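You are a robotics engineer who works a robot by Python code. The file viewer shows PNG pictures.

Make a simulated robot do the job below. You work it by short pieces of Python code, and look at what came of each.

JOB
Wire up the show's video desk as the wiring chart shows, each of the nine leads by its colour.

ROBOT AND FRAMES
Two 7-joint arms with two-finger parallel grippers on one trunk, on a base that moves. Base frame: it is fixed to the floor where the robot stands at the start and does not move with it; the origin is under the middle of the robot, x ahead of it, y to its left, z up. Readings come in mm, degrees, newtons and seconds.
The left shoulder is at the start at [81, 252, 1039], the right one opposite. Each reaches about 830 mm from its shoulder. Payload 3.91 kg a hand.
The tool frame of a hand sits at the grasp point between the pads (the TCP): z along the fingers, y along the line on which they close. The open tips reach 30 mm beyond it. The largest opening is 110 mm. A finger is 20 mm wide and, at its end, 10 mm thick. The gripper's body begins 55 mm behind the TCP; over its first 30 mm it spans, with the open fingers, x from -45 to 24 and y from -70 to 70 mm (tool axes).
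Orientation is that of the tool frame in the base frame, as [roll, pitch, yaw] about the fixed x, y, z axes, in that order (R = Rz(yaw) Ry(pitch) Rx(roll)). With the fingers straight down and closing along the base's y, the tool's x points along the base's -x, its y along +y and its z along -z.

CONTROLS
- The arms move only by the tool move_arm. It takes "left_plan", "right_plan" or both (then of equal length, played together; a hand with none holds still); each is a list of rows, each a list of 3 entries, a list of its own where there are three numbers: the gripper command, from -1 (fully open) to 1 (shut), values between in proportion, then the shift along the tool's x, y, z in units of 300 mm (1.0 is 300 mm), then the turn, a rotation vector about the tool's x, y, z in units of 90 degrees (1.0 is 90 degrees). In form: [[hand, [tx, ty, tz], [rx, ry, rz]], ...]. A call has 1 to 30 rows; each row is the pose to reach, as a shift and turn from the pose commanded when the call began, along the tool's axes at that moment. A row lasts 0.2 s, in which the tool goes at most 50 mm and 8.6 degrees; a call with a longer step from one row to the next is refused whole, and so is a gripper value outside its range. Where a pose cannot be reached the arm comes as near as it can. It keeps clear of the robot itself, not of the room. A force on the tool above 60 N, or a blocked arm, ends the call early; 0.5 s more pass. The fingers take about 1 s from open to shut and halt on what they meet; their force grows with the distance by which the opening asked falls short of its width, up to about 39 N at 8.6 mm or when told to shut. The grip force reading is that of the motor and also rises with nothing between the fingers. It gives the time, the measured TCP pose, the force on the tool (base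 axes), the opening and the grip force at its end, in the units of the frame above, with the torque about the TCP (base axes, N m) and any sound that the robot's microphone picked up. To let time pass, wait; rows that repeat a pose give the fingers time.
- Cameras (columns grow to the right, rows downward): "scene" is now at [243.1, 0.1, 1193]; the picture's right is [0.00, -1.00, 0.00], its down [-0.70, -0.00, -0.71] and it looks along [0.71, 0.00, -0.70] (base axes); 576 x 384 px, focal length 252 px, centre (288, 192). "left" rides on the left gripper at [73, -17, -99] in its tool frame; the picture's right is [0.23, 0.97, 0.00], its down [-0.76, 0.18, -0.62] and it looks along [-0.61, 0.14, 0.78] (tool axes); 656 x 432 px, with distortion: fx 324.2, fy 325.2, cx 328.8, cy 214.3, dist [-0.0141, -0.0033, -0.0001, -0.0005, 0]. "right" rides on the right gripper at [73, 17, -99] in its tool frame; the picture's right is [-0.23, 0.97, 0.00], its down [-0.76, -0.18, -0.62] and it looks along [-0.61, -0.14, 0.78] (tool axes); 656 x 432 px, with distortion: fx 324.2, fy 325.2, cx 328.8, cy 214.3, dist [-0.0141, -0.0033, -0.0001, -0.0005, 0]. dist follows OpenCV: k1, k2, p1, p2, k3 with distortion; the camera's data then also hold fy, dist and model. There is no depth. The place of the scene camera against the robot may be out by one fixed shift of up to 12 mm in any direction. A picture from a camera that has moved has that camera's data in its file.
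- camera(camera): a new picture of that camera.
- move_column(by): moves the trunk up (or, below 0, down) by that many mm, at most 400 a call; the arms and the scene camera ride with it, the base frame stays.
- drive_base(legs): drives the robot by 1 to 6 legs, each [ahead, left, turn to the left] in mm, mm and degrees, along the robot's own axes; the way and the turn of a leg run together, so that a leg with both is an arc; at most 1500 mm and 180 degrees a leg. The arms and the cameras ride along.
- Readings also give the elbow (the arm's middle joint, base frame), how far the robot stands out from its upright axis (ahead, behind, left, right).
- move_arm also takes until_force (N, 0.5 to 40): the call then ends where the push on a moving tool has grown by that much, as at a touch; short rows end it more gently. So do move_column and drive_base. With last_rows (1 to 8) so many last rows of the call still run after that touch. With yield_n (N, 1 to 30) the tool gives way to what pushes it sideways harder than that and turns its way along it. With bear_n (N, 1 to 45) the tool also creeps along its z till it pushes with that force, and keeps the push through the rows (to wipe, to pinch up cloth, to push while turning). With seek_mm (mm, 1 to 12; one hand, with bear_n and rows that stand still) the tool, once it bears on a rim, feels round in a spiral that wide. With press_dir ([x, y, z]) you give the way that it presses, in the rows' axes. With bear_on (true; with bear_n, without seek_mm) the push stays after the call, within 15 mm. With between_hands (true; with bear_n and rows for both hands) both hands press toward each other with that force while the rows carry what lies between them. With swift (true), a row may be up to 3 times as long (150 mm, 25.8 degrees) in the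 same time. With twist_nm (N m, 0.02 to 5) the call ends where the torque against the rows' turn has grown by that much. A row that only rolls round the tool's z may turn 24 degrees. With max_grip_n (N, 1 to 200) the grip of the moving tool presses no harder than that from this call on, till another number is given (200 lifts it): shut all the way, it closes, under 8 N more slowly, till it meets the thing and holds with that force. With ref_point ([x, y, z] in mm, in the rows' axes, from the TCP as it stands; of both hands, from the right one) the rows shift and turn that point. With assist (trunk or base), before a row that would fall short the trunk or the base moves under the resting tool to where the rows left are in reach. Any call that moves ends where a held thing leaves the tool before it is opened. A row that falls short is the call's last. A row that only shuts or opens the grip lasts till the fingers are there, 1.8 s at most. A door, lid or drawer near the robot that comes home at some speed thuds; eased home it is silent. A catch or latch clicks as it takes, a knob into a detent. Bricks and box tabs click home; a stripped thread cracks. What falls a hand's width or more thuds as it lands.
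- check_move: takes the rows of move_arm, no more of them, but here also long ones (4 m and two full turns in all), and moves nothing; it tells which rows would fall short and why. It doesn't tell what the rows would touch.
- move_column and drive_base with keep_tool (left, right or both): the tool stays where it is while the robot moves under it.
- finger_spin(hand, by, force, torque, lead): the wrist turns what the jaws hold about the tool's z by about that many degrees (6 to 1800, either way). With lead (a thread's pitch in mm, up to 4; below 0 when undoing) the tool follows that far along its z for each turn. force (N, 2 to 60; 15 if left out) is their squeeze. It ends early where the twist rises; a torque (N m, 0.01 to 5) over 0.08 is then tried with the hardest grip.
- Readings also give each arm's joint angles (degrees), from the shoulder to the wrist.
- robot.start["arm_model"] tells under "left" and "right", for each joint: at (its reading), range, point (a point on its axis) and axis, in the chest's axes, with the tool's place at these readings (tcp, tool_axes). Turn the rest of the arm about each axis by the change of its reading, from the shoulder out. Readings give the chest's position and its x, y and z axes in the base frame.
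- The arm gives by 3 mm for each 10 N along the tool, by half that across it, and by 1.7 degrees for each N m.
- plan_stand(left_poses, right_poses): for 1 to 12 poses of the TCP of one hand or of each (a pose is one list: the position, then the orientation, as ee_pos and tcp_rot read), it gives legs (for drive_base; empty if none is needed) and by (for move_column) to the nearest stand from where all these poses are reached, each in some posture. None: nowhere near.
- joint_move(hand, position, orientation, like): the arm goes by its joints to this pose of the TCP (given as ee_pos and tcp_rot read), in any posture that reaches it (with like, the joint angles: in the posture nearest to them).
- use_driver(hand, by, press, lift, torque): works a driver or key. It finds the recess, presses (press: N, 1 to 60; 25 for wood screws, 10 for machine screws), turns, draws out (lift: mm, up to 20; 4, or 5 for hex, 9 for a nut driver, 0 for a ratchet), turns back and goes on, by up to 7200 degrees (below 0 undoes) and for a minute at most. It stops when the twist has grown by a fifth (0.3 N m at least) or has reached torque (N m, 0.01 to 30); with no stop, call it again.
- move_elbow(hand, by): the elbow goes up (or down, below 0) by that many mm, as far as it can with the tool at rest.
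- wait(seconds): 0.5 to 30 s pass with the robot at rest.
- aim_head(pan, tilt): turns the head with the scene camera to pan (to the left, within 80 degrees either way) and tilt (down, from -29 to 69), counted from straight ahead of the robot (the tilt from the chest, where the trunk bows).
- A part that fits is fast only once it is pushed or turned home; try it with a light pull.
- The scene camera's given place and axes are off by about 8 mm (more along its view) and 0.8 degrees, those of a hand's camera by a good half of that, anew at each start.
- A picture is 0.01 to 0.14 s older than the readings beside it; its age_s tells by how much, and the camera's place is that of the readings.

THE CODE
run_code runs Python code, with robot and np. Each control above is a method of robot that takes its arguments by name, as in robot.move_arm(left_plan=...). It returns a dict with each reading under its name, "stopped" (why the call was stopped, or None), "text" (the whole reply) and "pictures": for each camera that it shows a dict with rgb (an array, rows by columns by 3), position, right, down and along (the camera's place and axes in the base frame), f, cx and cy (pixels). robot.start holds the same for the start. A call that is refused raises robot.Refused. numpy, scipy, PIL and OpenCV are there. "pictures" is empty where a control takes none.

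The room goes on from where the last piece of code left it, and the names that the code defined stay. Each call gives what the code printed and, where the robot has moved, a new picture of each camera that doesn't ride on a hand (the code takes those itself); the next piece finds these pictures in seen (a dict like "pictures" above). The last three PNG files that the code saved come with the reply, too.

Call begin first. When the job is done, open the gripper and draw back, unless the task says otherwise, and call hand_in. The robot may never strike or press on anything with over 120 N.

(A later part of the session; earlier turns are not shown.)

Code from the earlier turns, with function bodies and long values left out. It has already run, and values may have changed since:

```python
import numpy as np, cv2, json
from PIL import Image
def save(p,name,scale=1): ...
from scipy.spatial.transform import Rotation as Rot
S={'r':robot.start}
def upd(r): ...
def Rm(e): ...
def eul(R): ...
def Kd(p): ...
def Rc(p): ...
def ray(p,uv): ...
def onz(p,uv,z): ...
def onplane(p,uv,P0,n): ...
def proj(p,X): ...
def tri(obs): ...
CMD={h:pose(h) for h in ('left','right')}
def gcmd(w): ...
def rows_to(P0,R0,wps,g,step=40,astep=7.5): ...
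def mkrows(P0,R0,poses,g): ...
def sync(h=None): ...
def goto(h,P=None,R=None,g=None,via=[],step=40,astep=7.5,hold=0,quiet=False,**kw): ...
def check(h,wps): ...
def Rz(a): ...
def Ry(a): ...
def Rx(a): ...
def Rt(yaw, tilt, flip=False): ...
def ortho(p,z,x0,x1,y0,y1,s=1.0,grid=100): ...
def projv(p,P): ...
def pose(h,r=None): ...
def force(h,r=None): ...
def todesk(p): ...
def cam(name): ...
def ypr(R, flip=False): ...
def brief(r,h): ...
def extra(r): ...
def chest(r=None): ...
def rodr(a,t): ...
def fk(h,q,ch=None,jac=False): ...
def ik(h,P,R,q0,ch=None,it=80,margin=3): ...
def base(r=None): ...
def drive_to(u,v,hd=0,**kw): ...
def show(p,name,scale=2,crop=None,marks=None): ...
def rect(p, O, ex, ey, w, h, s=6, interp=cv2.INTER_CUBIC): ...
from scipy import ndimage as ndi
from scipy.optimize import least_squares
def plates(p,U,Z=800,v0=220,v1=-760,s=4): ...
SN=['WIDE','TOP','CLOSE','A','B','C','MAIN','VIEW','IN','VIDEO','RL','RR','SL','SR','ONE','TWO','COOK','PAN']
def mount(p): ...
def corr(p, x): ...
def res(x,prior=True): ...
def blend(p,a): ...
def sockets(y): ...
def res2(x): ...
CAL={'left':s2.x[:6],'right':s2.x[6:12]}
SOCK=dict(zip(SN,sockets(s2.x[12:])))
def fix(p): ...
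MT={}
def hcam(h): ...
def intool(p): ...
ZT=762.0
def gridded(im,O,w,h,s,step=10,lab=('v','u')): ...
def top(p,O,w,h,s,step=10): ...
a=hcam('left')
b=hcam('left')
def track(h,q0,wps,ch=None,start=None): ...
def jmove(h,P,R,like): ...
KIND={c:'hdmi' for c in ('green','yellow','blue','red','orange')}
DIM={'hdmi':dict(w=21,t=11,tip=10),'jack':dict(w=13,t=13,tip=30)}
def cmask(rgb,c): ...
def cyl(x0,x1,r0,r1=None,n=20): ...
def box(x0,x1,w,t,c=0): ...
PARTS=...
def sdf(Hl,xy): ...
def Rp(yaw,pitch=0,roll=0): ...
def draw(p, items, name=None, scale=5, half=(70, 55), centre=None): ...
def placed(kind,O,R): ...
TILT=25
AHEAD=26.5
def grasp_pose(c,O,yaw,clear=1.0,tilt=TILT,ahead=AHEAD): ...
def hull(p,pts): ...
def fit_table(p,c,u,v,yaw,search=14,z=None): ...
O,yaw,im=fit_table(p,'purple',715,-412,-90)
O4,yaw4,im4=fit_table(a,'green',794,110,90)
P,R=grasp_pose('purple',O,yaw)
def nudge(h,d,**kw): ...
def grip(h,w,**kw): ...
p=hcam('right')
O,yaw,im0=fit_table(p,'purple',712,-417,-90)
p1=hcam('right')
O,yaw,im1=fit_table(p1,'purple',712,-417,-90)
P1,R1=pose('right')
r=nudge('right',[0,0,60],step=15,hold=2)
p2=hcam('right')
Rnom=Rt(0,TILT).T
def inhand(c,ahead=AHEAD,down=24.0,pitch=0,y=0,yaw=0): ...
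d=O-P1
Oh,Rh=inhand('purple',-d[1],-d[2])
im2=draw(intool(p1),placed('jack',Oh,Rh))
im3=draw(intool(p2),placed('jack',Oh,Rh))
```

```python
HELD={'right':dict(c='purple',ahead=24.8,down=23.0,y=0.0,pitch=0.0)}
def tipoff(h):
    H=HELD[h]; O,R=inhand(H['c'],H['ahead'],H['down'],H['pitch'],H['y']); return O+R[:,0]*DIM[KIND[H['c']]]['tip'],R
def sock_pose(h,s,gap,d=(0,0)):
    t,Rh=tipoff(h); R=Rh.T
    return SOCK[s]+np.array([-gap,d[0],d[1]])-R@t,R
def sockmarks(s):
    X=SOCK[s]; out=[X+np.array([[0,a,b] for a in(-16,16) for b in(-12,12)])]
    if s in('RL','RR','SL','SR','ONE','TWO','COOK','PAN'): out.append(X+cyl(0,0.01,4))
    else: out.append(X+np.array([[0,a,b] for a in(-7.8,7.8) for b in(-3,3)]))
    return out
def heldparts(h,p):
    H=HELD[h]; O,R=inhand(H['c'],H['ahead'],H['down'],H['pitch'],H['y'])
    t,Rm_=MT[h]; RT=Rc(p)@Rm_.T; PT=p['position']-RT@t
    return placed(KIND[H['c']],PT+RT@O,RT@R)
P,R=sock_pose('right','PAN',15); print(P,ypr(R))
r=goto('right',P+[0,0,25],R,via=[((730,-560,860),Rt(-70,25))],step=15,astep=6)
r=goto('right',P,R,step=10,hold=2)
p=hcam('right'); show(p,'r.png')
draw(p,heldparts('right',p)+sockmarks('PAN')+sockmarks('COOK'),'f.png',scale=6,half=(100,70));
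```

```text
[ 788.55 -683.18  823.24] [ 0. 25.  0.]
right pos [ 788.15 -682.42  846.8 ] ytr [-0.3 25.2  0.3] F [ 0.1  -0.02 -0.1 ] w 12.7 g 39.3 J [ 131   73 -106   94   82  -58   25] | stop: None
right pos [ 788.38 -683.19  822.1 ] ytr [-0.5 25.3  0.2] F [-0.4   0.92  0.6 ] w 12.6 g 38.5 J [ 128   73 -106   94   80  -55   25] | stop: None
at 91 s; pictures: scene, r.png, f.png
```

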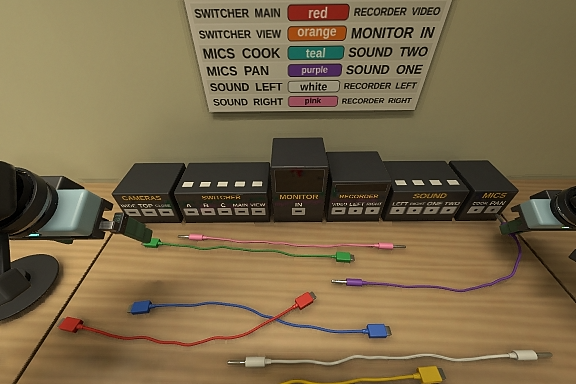

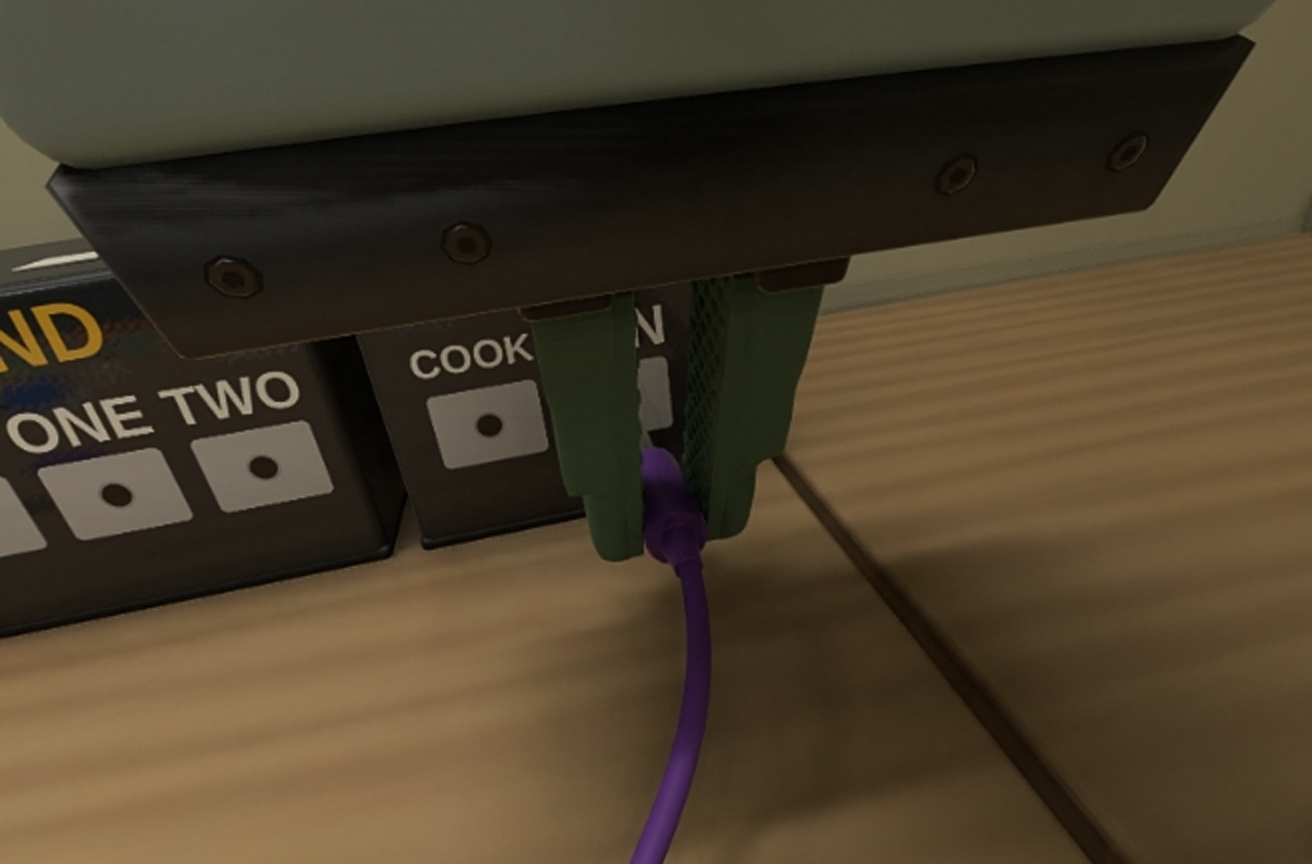

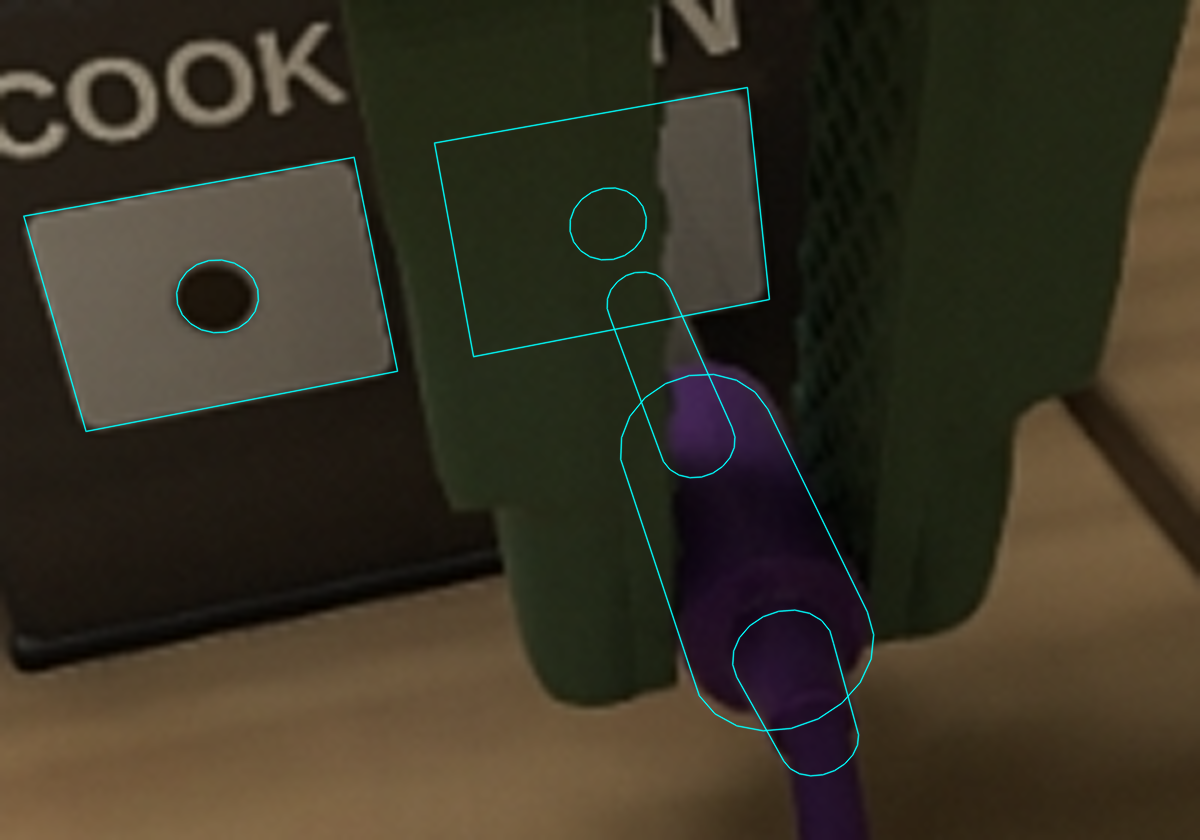

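```python
HELD['right'].update(down=22.4,ahead=25.2,y=0.2)
def tipnow(h):
    P,R=pose(h); t,Rh=tipoff(h); return P+R@t
def settle(h,P,R,n=2):
    # move, then take out the standing offset between the reading and the aim
    r=goto(h,P,R,step=6,hold=2,quiet=True)
    return r
P,R=sock_pose('right','PAN',3)
r=settle('right',P,R); print('tip-sock',tipnow('right')-SOCK['PAN'])
p=hcam('right'); im0=draw(p,heldparts('right',p)+sockmarks('PAN')+sockmarks('COOK'),scale=4,half=(100,70))
r=nudge('right',[20,0,0],step=1,until_force=4); print('tip-sock',tipnow('right')-SOCK['PAN'])
p=hcam('right'); im1=draw(p,heldparts('right',p)+sockmarks('PAN')+sockmarks('COOK'),scale=4,half=(100,70))
Image.fromarray(np.hstack([im0,im1])).save('f.png')
```

```text
tip-sock [-3.02  0.49 -1.15]
["stopped in row 5 (right hand): the force on the tool changed by as much as was asked; the commanded pose now lies on the row's line, as far along as the tool got"]
!! short 18.886267380291503 
right pos [ 801.3 -684.6  822.7] ytr [-0.5 25.3  0.2] F [-0.94 -0.08  0.1 ] w 12.6 g 38.9 J [ 127   71 -106   91   81  -55   24] | stop: stopped in row 5 (right hand): the force on the tool changed by as much as was asked; the commanded pose now lies on the row's line, as far along as the tool got
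tip-sock [-1.73 -1.55  0.35]
at 93 s; pictures: scene, f.png
```

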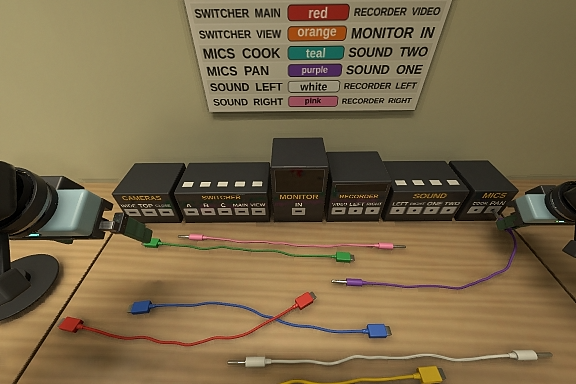

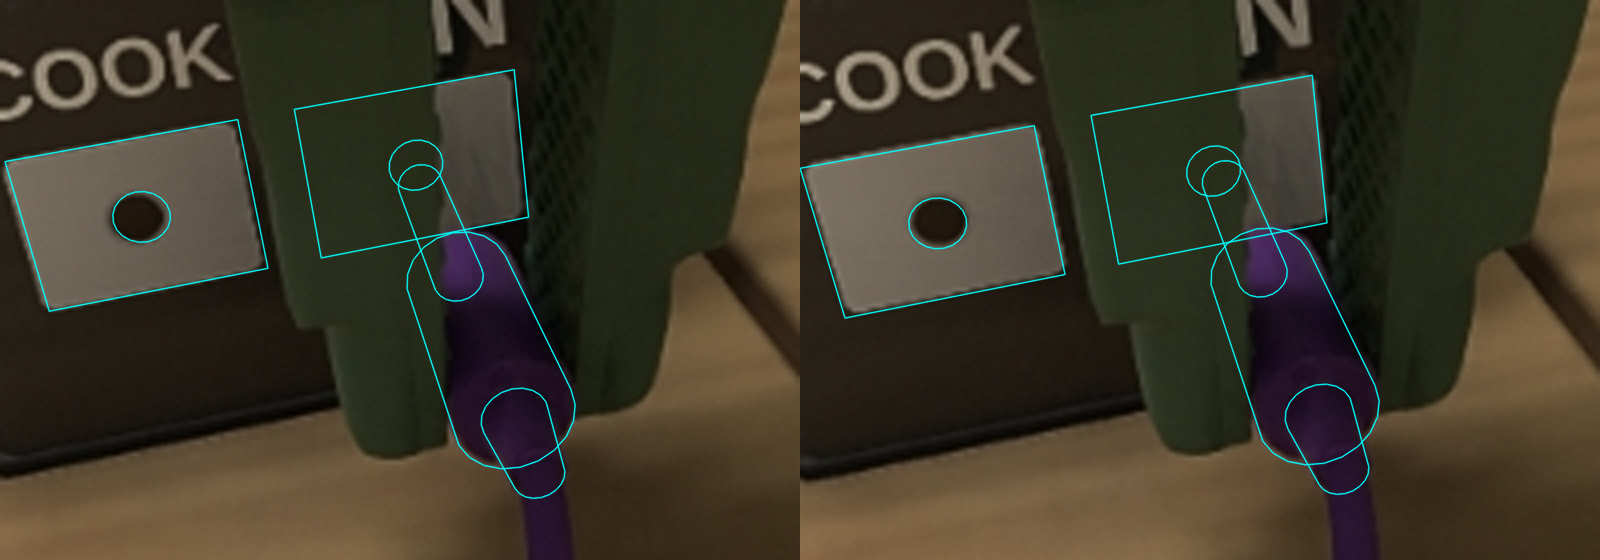

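```python
def samp(img,uv): return ndi.map_coordinates(img,[uv[...,1],uv[...,0]],order=1,mode='constant')
def locate(p,verbose=False,PW=16,PH=12):
    rgb=p['rgb'].astype(float); g=cv2.GaussianBlur(rgb.min(2),(0,0),0.5); mx=cv2.GaussianBlur(rgb.max(2),(0,0),0.5)
    t=np.arange(-4,4.01,0.1); obs=[]
    for s in SN:
        X=SOCK[s]
        if np.linalg.norm(X-p['position'])>260: continue
        pts=[(np.array([0,a,sg*PH]),np.array([0,0,sg])) for a in np.arange(-13,13.1,2) for sg in(-1,1)]+[(np.array([0,sg*PW,b]),np.array([0,sg,0])) for b in np.arange(-9,9.1,1.5) for sg in(-1,1)]
        for o,n in pts:
            uv=projv(p,X+o+t[:,None]*n)
            if uv.min()<3 or uv[:,0].max()>652 or uv[:,1].max()>428: continue
            pr=samp(g,uv); pm=samp(mx,uv); d=-np.gradient(ndi.gaussian_filter1d(pr,3)); k=15+int(np.argmax(d[15:-15]))
            if k<=15 or k>=len(t)-16: continue
            a=pr[k-15]; b=pr[k+15]
            if a<48 or b>0.6*a or (pm[k-15]-a)/pm[k-15]>0.45: continue
            # outside must be the dark casing (not finger green)
            c=[samp(rgb[...,i],uv[k+15:k+16])[0] for i in range(3)]
            if c[1]>c[0]+3: continue
            seg=pr[k-15:k+16]; mid=(a+b)/2; j=np.nonzero((seg[:-1]>=mid)&(seg[1:]<mid))[0]
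            if len(j)!=1: continue
            j=j[0]; tt=t[k-15+j]+0.1*(seg[j]-mid)/(seg[j]-seg[j+1])
            obs.append((X+o,n,X+o+tt*n))
    if len(obs)<8: print('locate: few edges',len(obs)); return p
    E=np.array([o[0] for o in obs]);N=np.array([o[1] for o in obs]);M=np.array([o[2] for o in obs]); C=p['position']; D=M-C
    def rs(x):
        C2=C+x[:3]; Q=C2+D*((M[:,0]-C2[0])/D[:,0])[:,None]
        return np.r_[((Q-E)*N).sum(1)-x[3],x[0]*0.6,x[1:3]*0.1,x[3]*1.0]
    s_=least_squares(rs,np.zeros(4),loss='cauchy',f_scale=0.25)
    q=dict(p); q['position']=C+s_.x[:3]
    if verbose: print('locate',len(obs),s_.x,np.median(abs(s_.fun)))
    return q
def tcp_of(p):
    t,Rm_=MT[p['name']]; RT=Rc(p)@Rm_.T; return p['position']-RT@t,RT
def tiperr(h,s,p=None,verbose=True):
    p=locate(p or hcam(h),verbose); P,R=tcp_of(p); t,Rh=tipoff(h)
    e=P+R@t-SOCK[s]; ax=Rot.from_matrix(R@Rh).as_euler('ZYX',degrees=True)
    if verbose: print('tip by picture',e,'plug yaw,pitch down,roll',ax)
    return e,p
for i in range(2): e,p=tiperr('right','PAN')
r=nudge('right',[-2,0,0],hold=2)
e,p=tiperr('right','PAN')
r=nudge('right',[0,-e[1],-e[2]],hold=2)
e,p=tiperr('right','PAN')
```

```text
locate 170 [-0.44  0.43 -0.2   0.08] 0.040466760749899466
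tip by picture [-2.45 -0.43 -0.12] plug yaw,pitch down,roll [-0.37 -0.37  0.22]
locate 171 [-0.44  0.43 -0.21  0.08] 0.03755595187835037
tip by picture [-2.45 -0.43 -0.12] plug yaw,pitch down,roll [-0.37 -0.37  0.22]
right pos [ 799.62 -682.56  822.  ] ytr [-0.4 25.3  0.2] F [0.53 0.08 0.1 ] w 12.6 g 38.5 J [ 127   71 -106   91   81  -55   24] | stop: None
locate 176 [-0.24 -0.49 -0.36  0.09] 0.044518061539861264
tip by picture [-3.78 -0.12 -0.26] plug yaw,pitch down,roll [-0.32 -0.36  0.22]
right pos [ 799.6  -682.66  822.  ] ytr [-0.5 25.3  0.2] F [-0.23  0.77 -0.6 ] w 12.6 g 39.0 J [ 127   71 -106   91   81  -55   24] | stop: None
locate 178 [-0.37 -0.5  -0.38  0.09] 0.037237962685401194
tip by picture [-3.95 -0.3  -0.3 ] plug yaw,pitch down,roll [-0.38 -0.35  0.23]
at 95 s; pictures: scene
```

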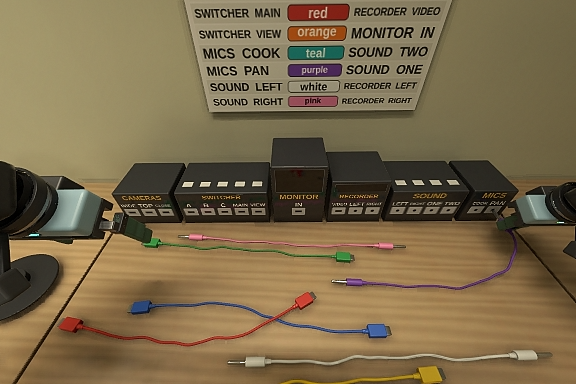

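```python
ZT=760.3
HELD['right'].update(down=23.9,ahead=27.4,y=0.1)
def align(h,s,gap=2.0,tol=0.3,n=4):
    for i in range(n):
        e,p=tiperr(h,s,verbose=False); print('  err',e)
        if max(abs(e[1]),abs(e[2]))<tol and abs(e[0]+gap)<1.5: break
        nudge(h,[-gap-e[0],-e[1],-e[2]],hold=2,quiet=True)
    return e,p
e,p=align('right','PAN')
im0=draw(p,heldparts('right',p)+sockmarks('PAN')+sockmarks('COOK'),scale=4,half=(100,70))
r=nudge('right',[20,0,0],step=1,until_force=5)
e,p=tiperr('right','PAN')
im1=draw(p,heldparts('right',p)+sockmarks('PAN')+sockmarks('COOK'),scale=4,half=(100,70))
Image.fromarray(np.hstack([im0,im1])).save('f.png')
```

```text
err [-1.75 -0.41 -1.79]
  err [-1.75 -0.37  0.22]
  err [-1.89  0.53  0.15]
  err [-1.69 -0.27  0.03]
right pos [ 818.35 -682.47  823.6 ] ytr [-0.3 25.2  0.3] F [-4.11  0.87  2.1 ] w 12.6 g 39.2 J [ 126   68 -105   87   83  -55   22] | stop: None
locate 151 [-0.13  0.1   0.18  0.07] 0.03550418636138017
tip by picture [16.29  0.69  0.66] plug yaw,pitch down,roll [-0.15 -0.23  0.28]
at 101 s; pictures: scene, f.png
```

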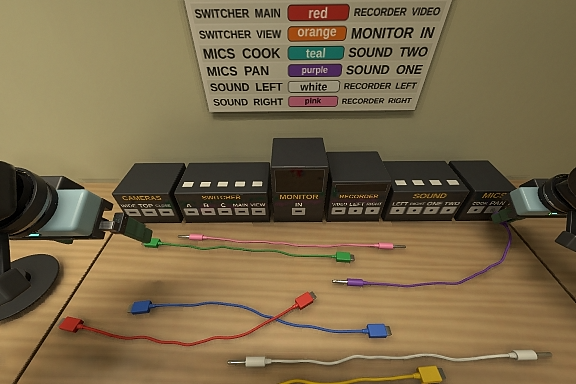

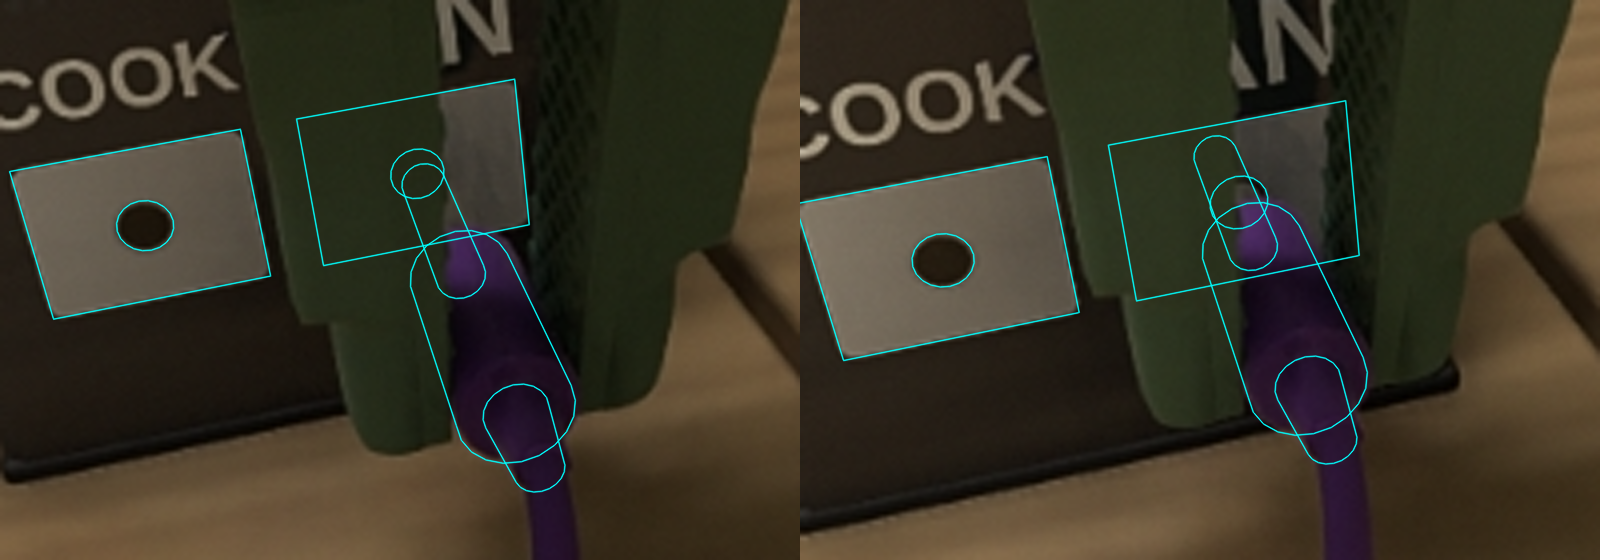

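```python
r=nudge('right',[20,0,0],step=1,until_force=18); print(r['text'])
e,p=tiperr('right','PAN')
r=upd(robot.wait(seconds=0.6)); brief(r,'right')
draw(p,heldparts('right',p)+sockmarks('PAN')+sockmarks('COOK'),'f.png',scale=6,half=(100,70));
```

```text
['heard: snap', "stopped in row 20 (right hand): the force on the tool changed by as much as was asked; the commanded pose now lies on the row's line, as far along as the tool got"]
!! short 6.631288942469739 
right pos [ 832.11 -683.36  824.3 ] ytr [-0.2 24.8  0.3] F [-4.21 -0.85  2.  ] w 12.6 g 39.2 J [ 125   65 -104   83   84  -55   20] | stop: stopped in row 20 (right hand): the force on the tool changed by as much as was asked; the commanded pose now lies on the row's line, as far along as the tool got
time: 105.7
left_ee_pos: [640.4, 232.5, 948.9]
left_tcp_rot: [-179.5, 25.0, -166.6]
left_ft_force: [0.5, -0.8, -0.1]
left_wrist_torque: [-0.01, -0.01, -0.02]
left_width: 110.3
left_gripper_force: 0.0
left_joint angles: [130.6, 67.1, -84.8, 132.3, 78.2, -86.5, 65.5]
left_elbow: [354.6, 439.0, 1077.5]
right_ee_pos: [967.0, -473.6, 824.3]
right_tcp_rot: [179.7, 24.8, -166.9]
right_ft_force: [-3.9, -1.8, 2.0]
right_wrist_torque: [-0.02, -0.03, 0.05]
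right_width: 12.6
right_gripper_force: 39.2
right_joint angles: [125.2, 65.3, -103.6, 82.7, 84.3, -55.4, 20.2]
right_elbow: [612.6, -618.3, 1052.9]
right joints allow a turn about the tool's z of: [150.0, -190.0]
trunk travel left (down, up): [-317.0, 198.0]
robot x, y, heading: [251.4, -147.4, 13.0]
stands out: [642.0, 313.0, 612.0, 608.0]
chest position: [311.9, -131.7, 1064.5]
chest axes: [[0.8197, 0.1907, -0.5402], [-0.2267, 0.974, -0.0001], [0.5261, 0.1226, 0.8416]]
head pan, tilt: [-0.1, 42.0]
heard: snap
stopped in row 20 (right hand): the force on the tool changed by as much as was asked; the commanded pose now lies on the row's line, as far along as the tool got
locate 137 [-0.25  0.19 -0.17 -0.01] 0.0985966839477973
tip by picture [30.71  0.84  0.  ] plug yaw,pitch down,roll [-0.09  0.21  0.23]
right pos [ 831.92 -683.31  824.  ] ytr [-0.3 25.1  0.2] F [-4.79  0.62  2.5 ] w 12.6 g 39.0 J [ 125   65 -104   83   84  -55   20] | stop: None
at 106 s; pictures: scene, f.png
```

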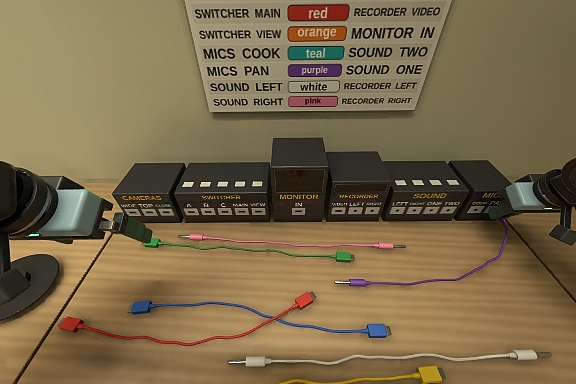

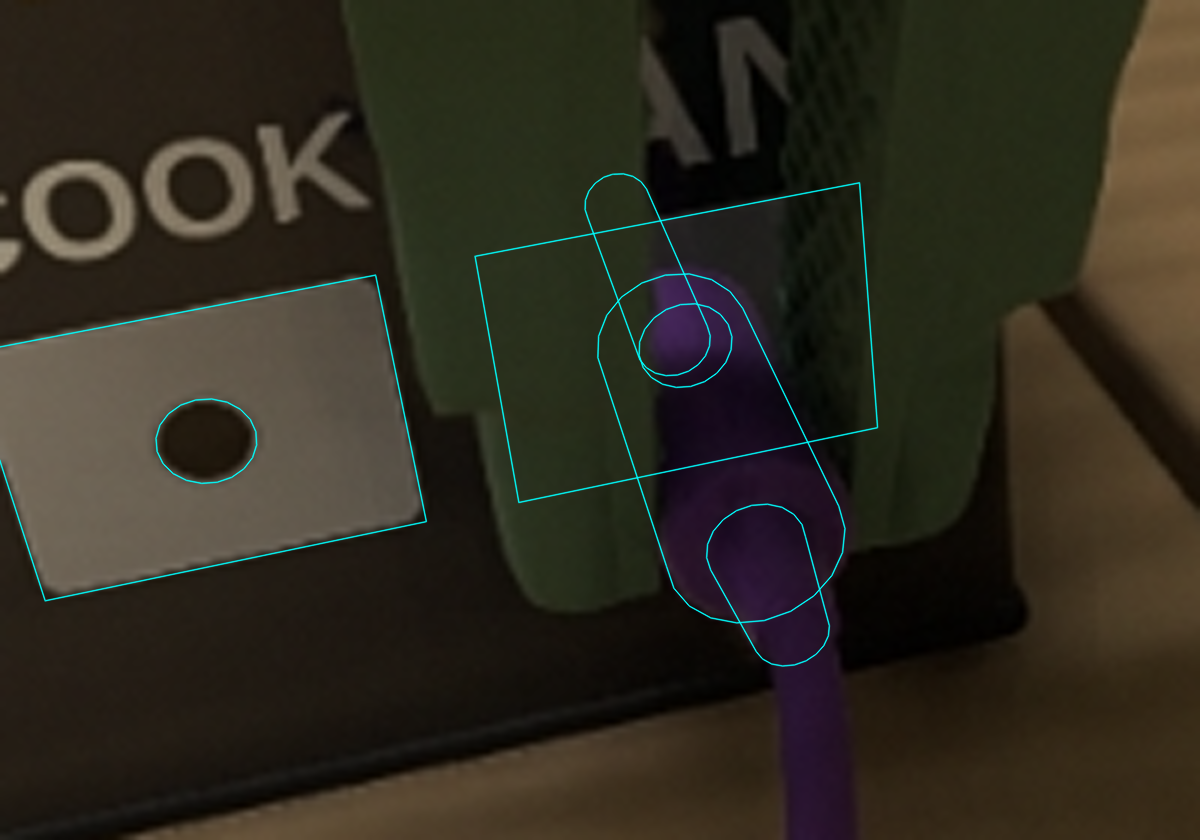

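```python
def release(h,s):
    c=HELD[h]['c']; w=DIM[KIND[c]]['w']
    nudge(h,[-0.6,0,0],quiet=True)
    r=grip(h,w+7,quiet=True)
    r=nudge(h,[-6,0,22],step=6,quiet=True); ex=extra(r)
    r=nudge(h,[-35,0,20],step=15,g=gcmd(60),hold=1)
    DONE[s]=c; HELD[h]=None
    p=locate(hcam(h))
    return draw(p,placed(KIND[c],SOCK[s],np.eye(3))[:2]+sockmarks(s)[:1],scale=4,half=(100,70))
DONE={}
im=release('right','PAN'); Image.fromarray(im).save('f.png')
def smap(name='o.png',x0=400,x1=900,y0=-760,y1=260,s=1.3,p=None):
    p=p or scam(); Image.fromarray(ortho(p,ZT+5,x0,x1,y0,y1,s,50)).save(name); return p
# scene camera calibration on the socket plates
ps=cam('scene')
def fit_scene(p,extra_pts=[]):
    g=p['rgb'].min(2).astype(float); pts=[]
    for s in SN:
        if s in DONE or s=='COOK': continue
        uv=projv(p,SOCK[s])[0]; pts.append((SOCK[s],uv))
    return pts
show(ps,'s.png',4,crop=(100,130,540,290),marks=np.array([x[1] for x in fit_scene(ps)]));
```

```text
right pos [ 789.69 -683.71  864.7 ] ytr [-0.1 25.2  0.2] F [-0.58  0.14 -0.4 ] w 59.7 g 0.2 J [ 129   74 -101   94   82  -62   23] | stop: None
at 110 s; pictures: scene, f.png, s.png
```

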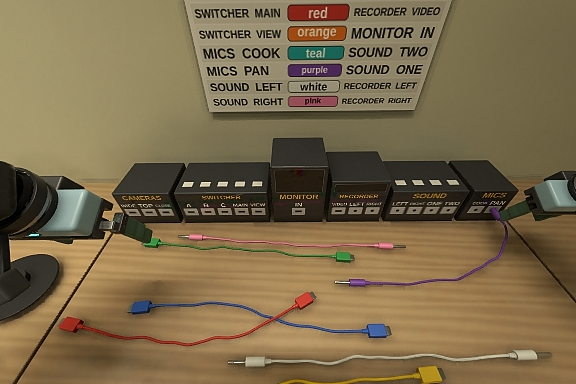

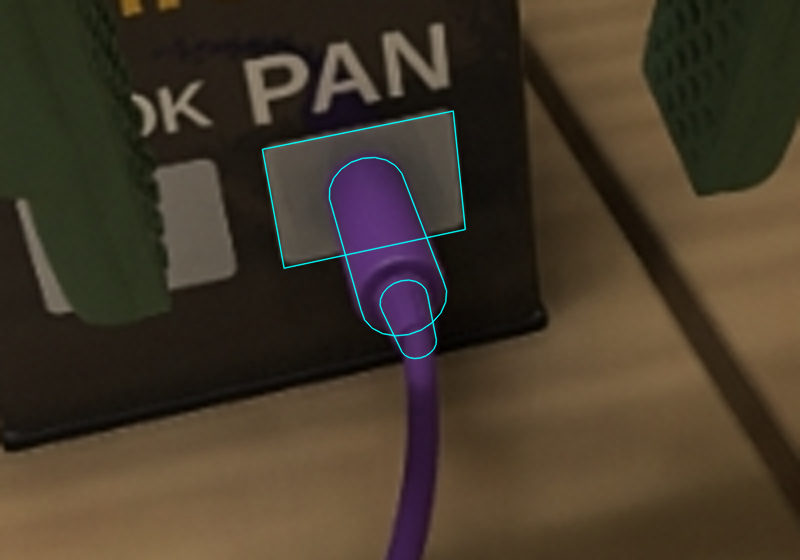

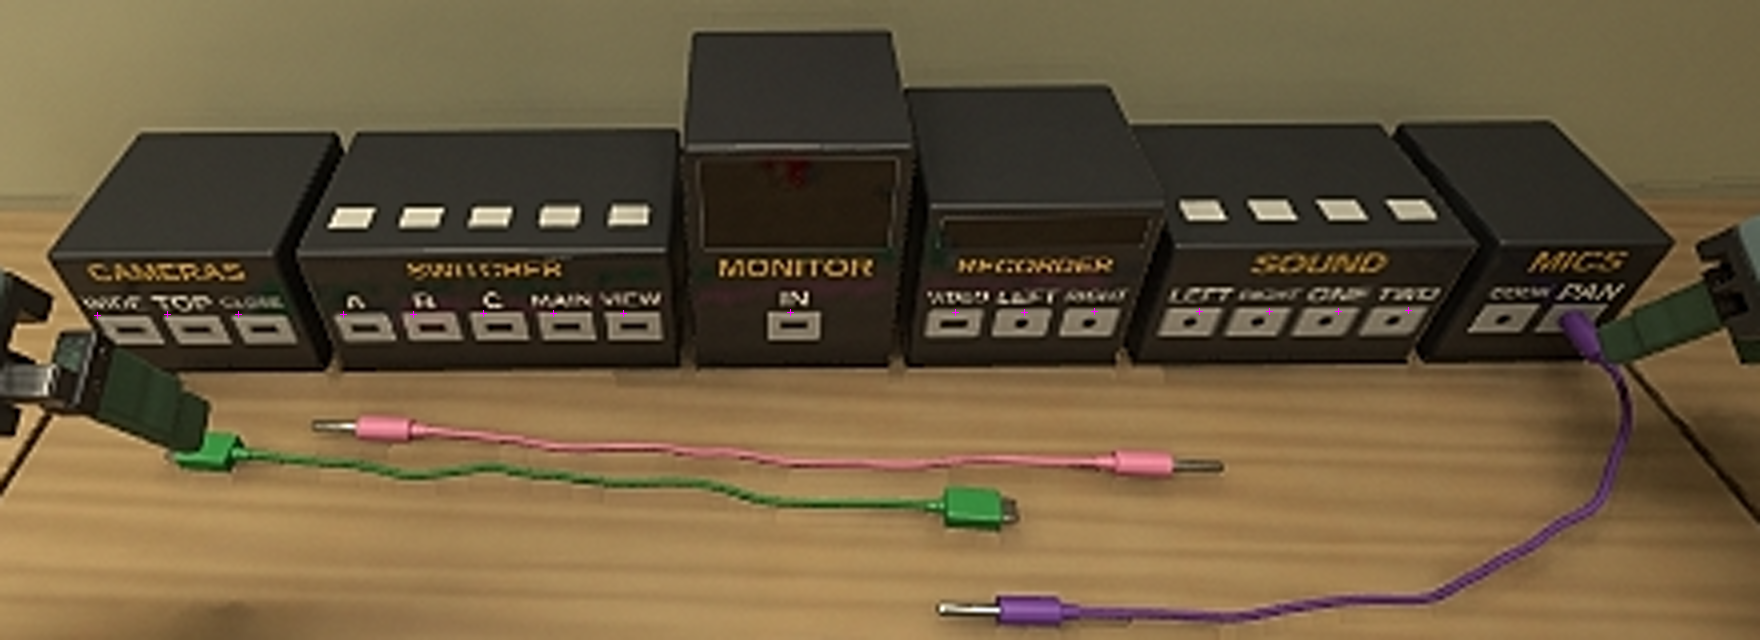

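```python
px=dict(WIDE=(133,329),TOP=(198,329),CLOSE=(263,329),A=(366,327),B=(433,327),C=(500,326),MAIN=(567,326),VIEW=(634,326),IN=(794,325),VIDEO=(954,324),RL=(1021,323),RR=(1089,323),SL=(1190,322),SR=(1258,322),ONE=(1326,321),TWO=(1394,320),COOK=(1503,319))
pts=[(SOCK[k],(np.array(v)+.5)/4-.5+[100,130]) for k,v in px.items()]
def cmask(rgb,c):
    hsv=cv2.cvtColor(cv2.GaussianBlur(rgb,(0,0),0.6).astype(np.float32)/255,cv2.COLOR_RGB2HSV); H,Sa,V=hsv[...,0],hsv[...,1],hsv[...,2]
    def hr(a,b): return ((H-a)%360)<((b-a)%360)
    return {'purple':hr(245,325)&(Sa>.3),'pink':hr(315,3)&(Sa>.25)&(Sa<.72)&(V>.3),'red':hr(345,16)&(Sa>.62),'orange':hr(10,31)&(Sa>.69)&(V>.3),
     'yellow':hr(38,58)&(Sa>.68)&(V>.25),'green':hr(80,155)&(Sa>.42),'teal':hr(125,200)&(Sa>.42)&(V>.2),'blue':hr(200,250)&(Sa>.3),'white':(Sa<.33)&(V>.42)}[c]
DIM['hdmi'].update(w=20,t=10); PARTS['hdmi'][0]=box(-30,0,20,10,1.0)
Oa,ya,ia=fit_table(a,'green',794,110,90); Ob,yb,ib=fit_table(b,'green',794,110,90)
Oc,yc,ic=fit_table(p2,'yellow',543,-412,-90); Od,yd,id_=fit_table(p2,'pink',781,-412,-90)
Image.fromarray(np.vstack([np.hstack([ia,ib]),np.hstack([ic,id_])])).save('f.png')
pts+=[(Od-15*Rz(yd)[:,0],(np.array((1143,463))+.5)/4-.5+[100,130]),(Oc-15*Rz(yc)[:,0],np.array([430.5,376.5]))]
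s3=least_squares(lambda x:np.r_[np.concatenate([projv(corr(ps,x),X)[0]-uv for X,uv in pts]),x/np.array([10,10,10,1,1,1])*0.5],np.zeros(6)); print(s3.x,abs(s3.fun).max())
CAL['scene']=s3.x
def scam(): return corr(cam('scene'),CAL['scene'])
upd(robot.aim_head(pan=0,tilt=56))
ps=smap()
```

```text
green body [796.22 111.92  84.23] cover 0.96
green body [797.9  113.18  84.49] cover 0.97
yellow body [ 541.48 -413.73  -85.29] cover 0.98
pink body [ 780.91 -415.08  -93.7 ] cover 1.0
[  1.8   -0.89 -21.81   0.76  -0.51   0.25] 1.0903160799050537
at 111 s; pictures: scene, f.png, o.png
```

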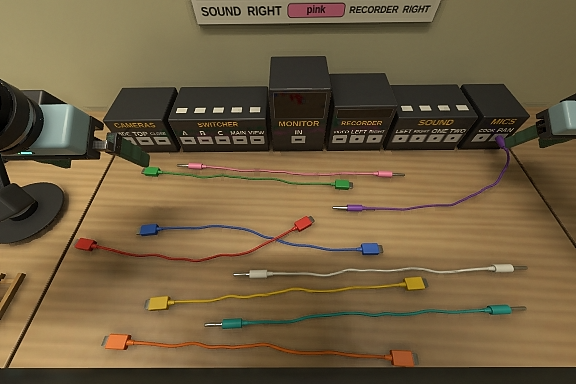

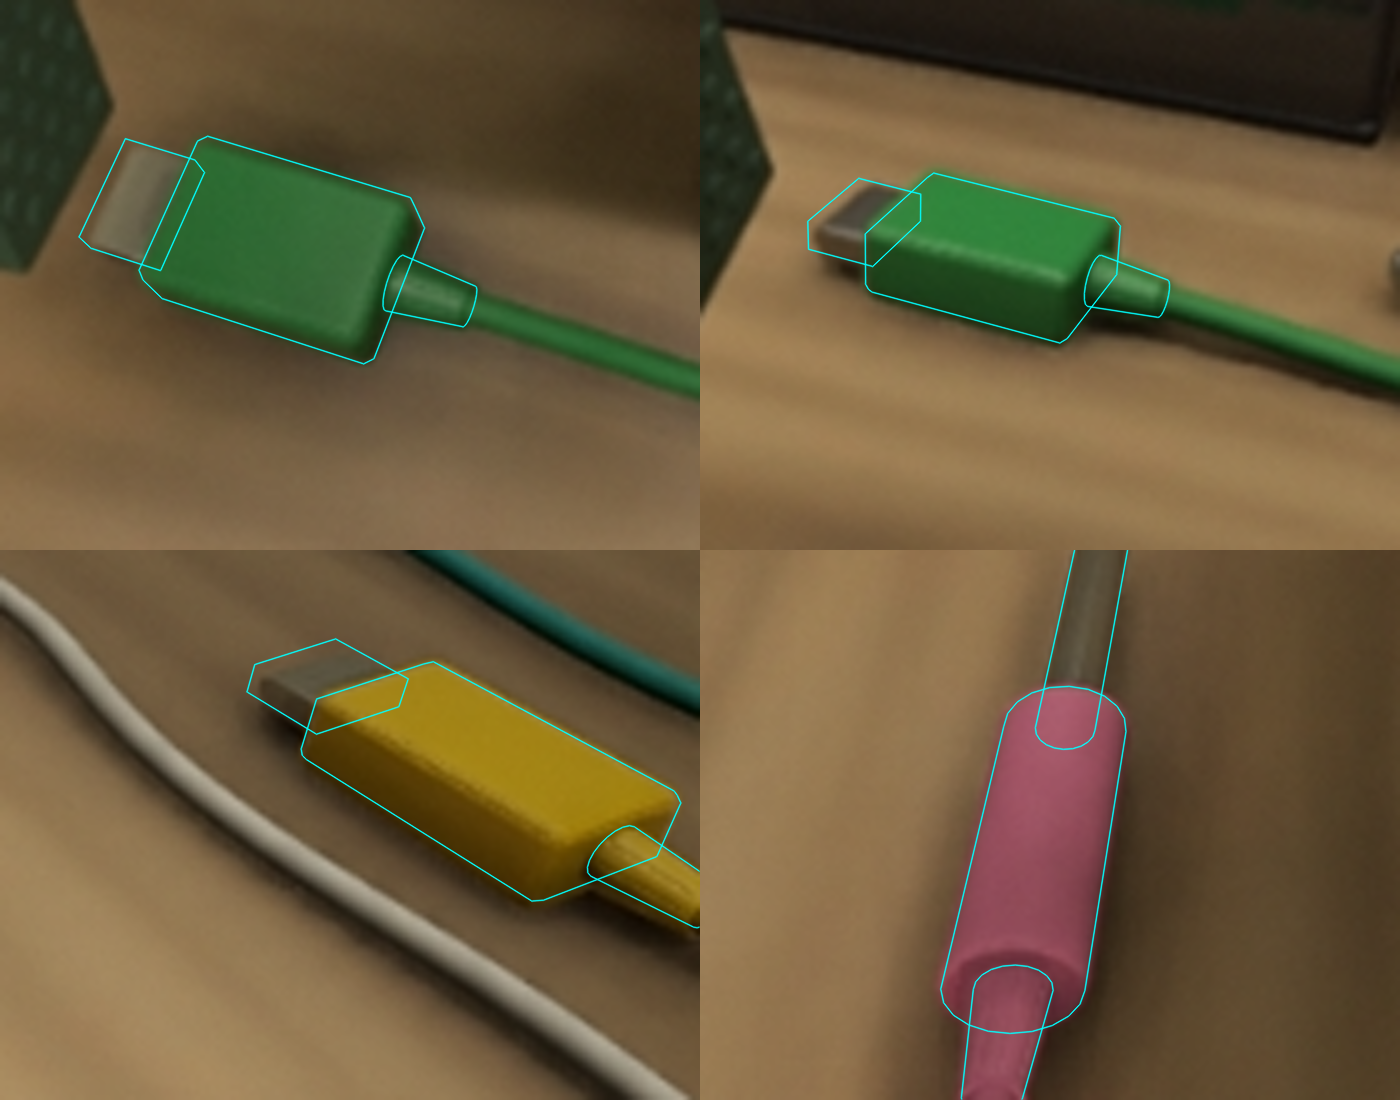

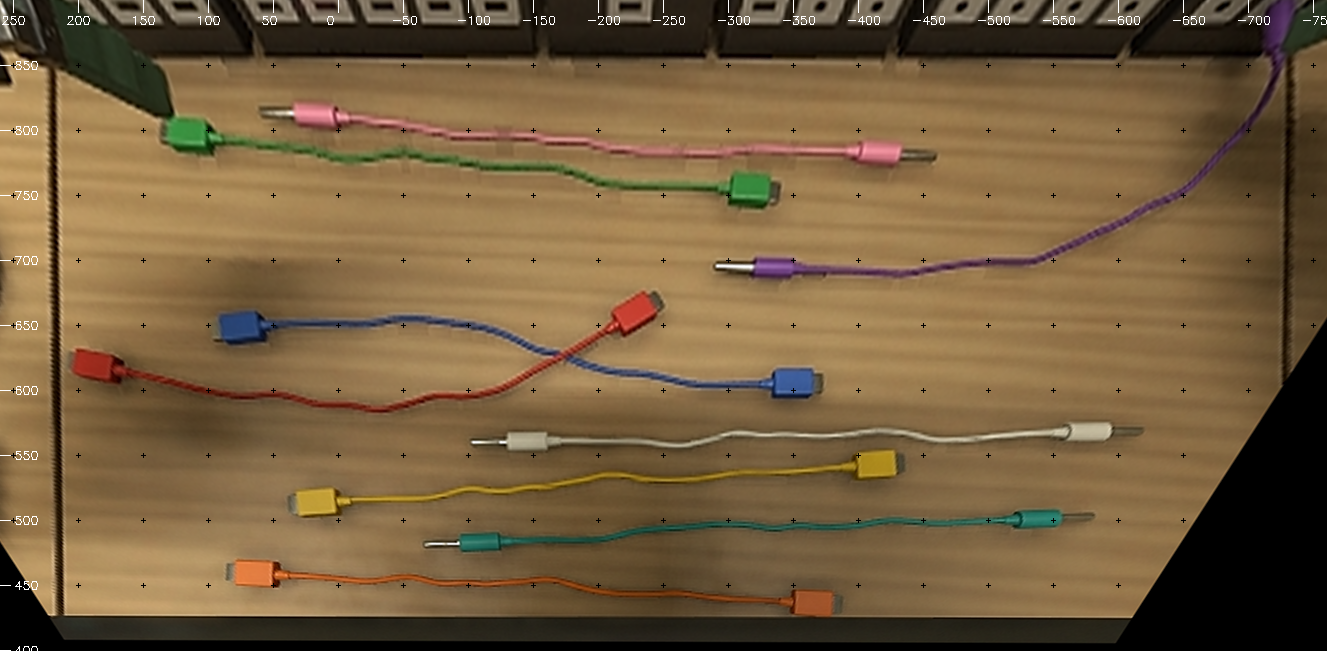

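```python
DIM['hdmi']['tip']=9; PARTS['hdmi'][2]=box(0,9,14,4.5)
TOUCH=30.5   # TCP height over the desk at touch, tilt 25
def resync(h,k=0.5):
    P,R=pose(h); P0,R0=CMD[h]
    CMD[h]=(P0+k*(P-P0),R0@Rot.from_rotvec(k*Rot.from_matrix(R0.T@R).as_rotvec()).as_matrix())
def hover(h,c,u,v,yaw,via=[],op=None,up=45):
    w=DIM[KIND[c]]['w']; O=np.array([u,v,ZT+6.])+15*Rz(yaw)[:,0]
    P,R=grasp_pose(c,O,yaw,0)
    r=goto(h,P+[0,0,up],R,g=gcmd(op or w+20),via=via,hold=2); resync(h)
    p=hcam(h); O,yaw,im=fit_table(p,c,u,v,yaw); S['plug']=(c,O,yaw); show(p,'h.png',1.5)
    return im
def pick(h,op=None,lift=60,ahead=AHEAD):
    c,O,yaw=S['plug']; k=KIND[c]; w=DIM[k]['w']; op=op or w+14
    P,R=grasp_pose(c,O,yaw,0,ahead=ahead)
    r=goto(h,P+[0,0,16],R,g=gcmd(op),step=15,hold=2,quiet=True); resync(h)
    p=hcam(h); B=O-15*Rz(yaw)[:,0]; O,yaw,im0=fit_table(p,c,B[0],B[1],yaw,search=6)
    P,R=grasp_pose(c,O,yaw,0,ahead=ahead); Pp,Rq=tcp_of(p); d=P-Pp
    r=goto(h,CMD[h][0]+[d[0],d[1],0],R,hold=1,quiet=True)
    r=goto(h,np.r_[CMD[h][0][:2],P[2]+5],R,step=4,until_force=3,quiet=True)
    if not r['stopped']: r=nudge(h,[0,0,-9],step=0.7,until_force=2.5,quiet=True)
    z=pose(h)[0][2]; print('touch z',z,r['stopped'] and 'stopped')
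    if z>P[2]+2.2 or not r['stopped']:
        print('unexpected touch height'); show(hcam(h),'h.png',1.5); return False
    r=nudge(h,[0,0,0.5],hold=1,quiet=True)
    p=hcam(h); Pp,Rq=tcp_of(p); q=dict(p); q['position']=p['position']+[0,0,ZT+TOUCH-Pp[2]]; Pp,Rq=tcp_of(q)
    B=O-15*Rz(yaw)[:,0]; O,yaw,im1=fit_table(q,c,B[0],B[1],yaw,search=4)
    d=Rnom.T@Rq.T@(O-Pp); print('plug from TCP (ahead,left,up)',d,'yaw off',yaw-ypr(Rq)[0])
    HELD[h]=dict(c=c,ahead=d[0],down=TOUCH-DIM[k]['t']/2,y=0.0,pitch=0.0)
    r=grip(h,None); p1=hcam(h)
    r=nudge(h,[0,0,lift],step=12,hold=2); resync(h); p2=hcam(h); S['held_pic']=p2
    Image.fromarray(np.vstack([np.hstack([im0,im1]),np.hstack([draw(p1,heldparts(h,p1)),draw(p2,heldparts(h,p2))])])).save('f.png')
    return True
im=hover('right','purple',694,-335,90,via=[((760,-560,880),Rt(30,25))])
pick('right')
```

```text
right pos [ 695.18 -346.73  834.2 ] ytr [90.1 25.  -0.4] F [-0.61  0.04 -0.5 ] w 32.4 g 0.2 J [122  49 -98 112  99 -60 -31] | stop: None
purple body [ 694.73 -333.77   88.43] cover 0.98
purple body [ 694.33 -332.81   88.47] cover 0.98
!! short 4.51330898279922 ["stopped in row 9 (right hand): the force on the tool changed by as much as was asked; the commanded pose now lies on the row's line, as far along as the tool got"]
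touch z 791.3999999999999 stopped
purple body [ 693.59 -334.65   88.55] cover 0.97
plug from TCP (ahead,left,up) [ 24.99   0.04 -23.97] yaw off 0.017594583528847352
right pos [ 693.4  -344.25  791.8 ] ytr [88.2 25.   0.3] F [-0.67 -0.66  0.  ] w 12.7 g 39.1 J [ 117   48 -100  110   94  -56  -30] | stop: None
right pos [ 694.24 -343.32  852.1 ] ytr [88.3 25.   0.2] F [ 0.28 -0.99 -0.8 ] w 12.7 g 38.7 J [122  49 -95 112  99 -62 -28] | stop: None
at 121 s; pictures: scene, h.png, f.png
```

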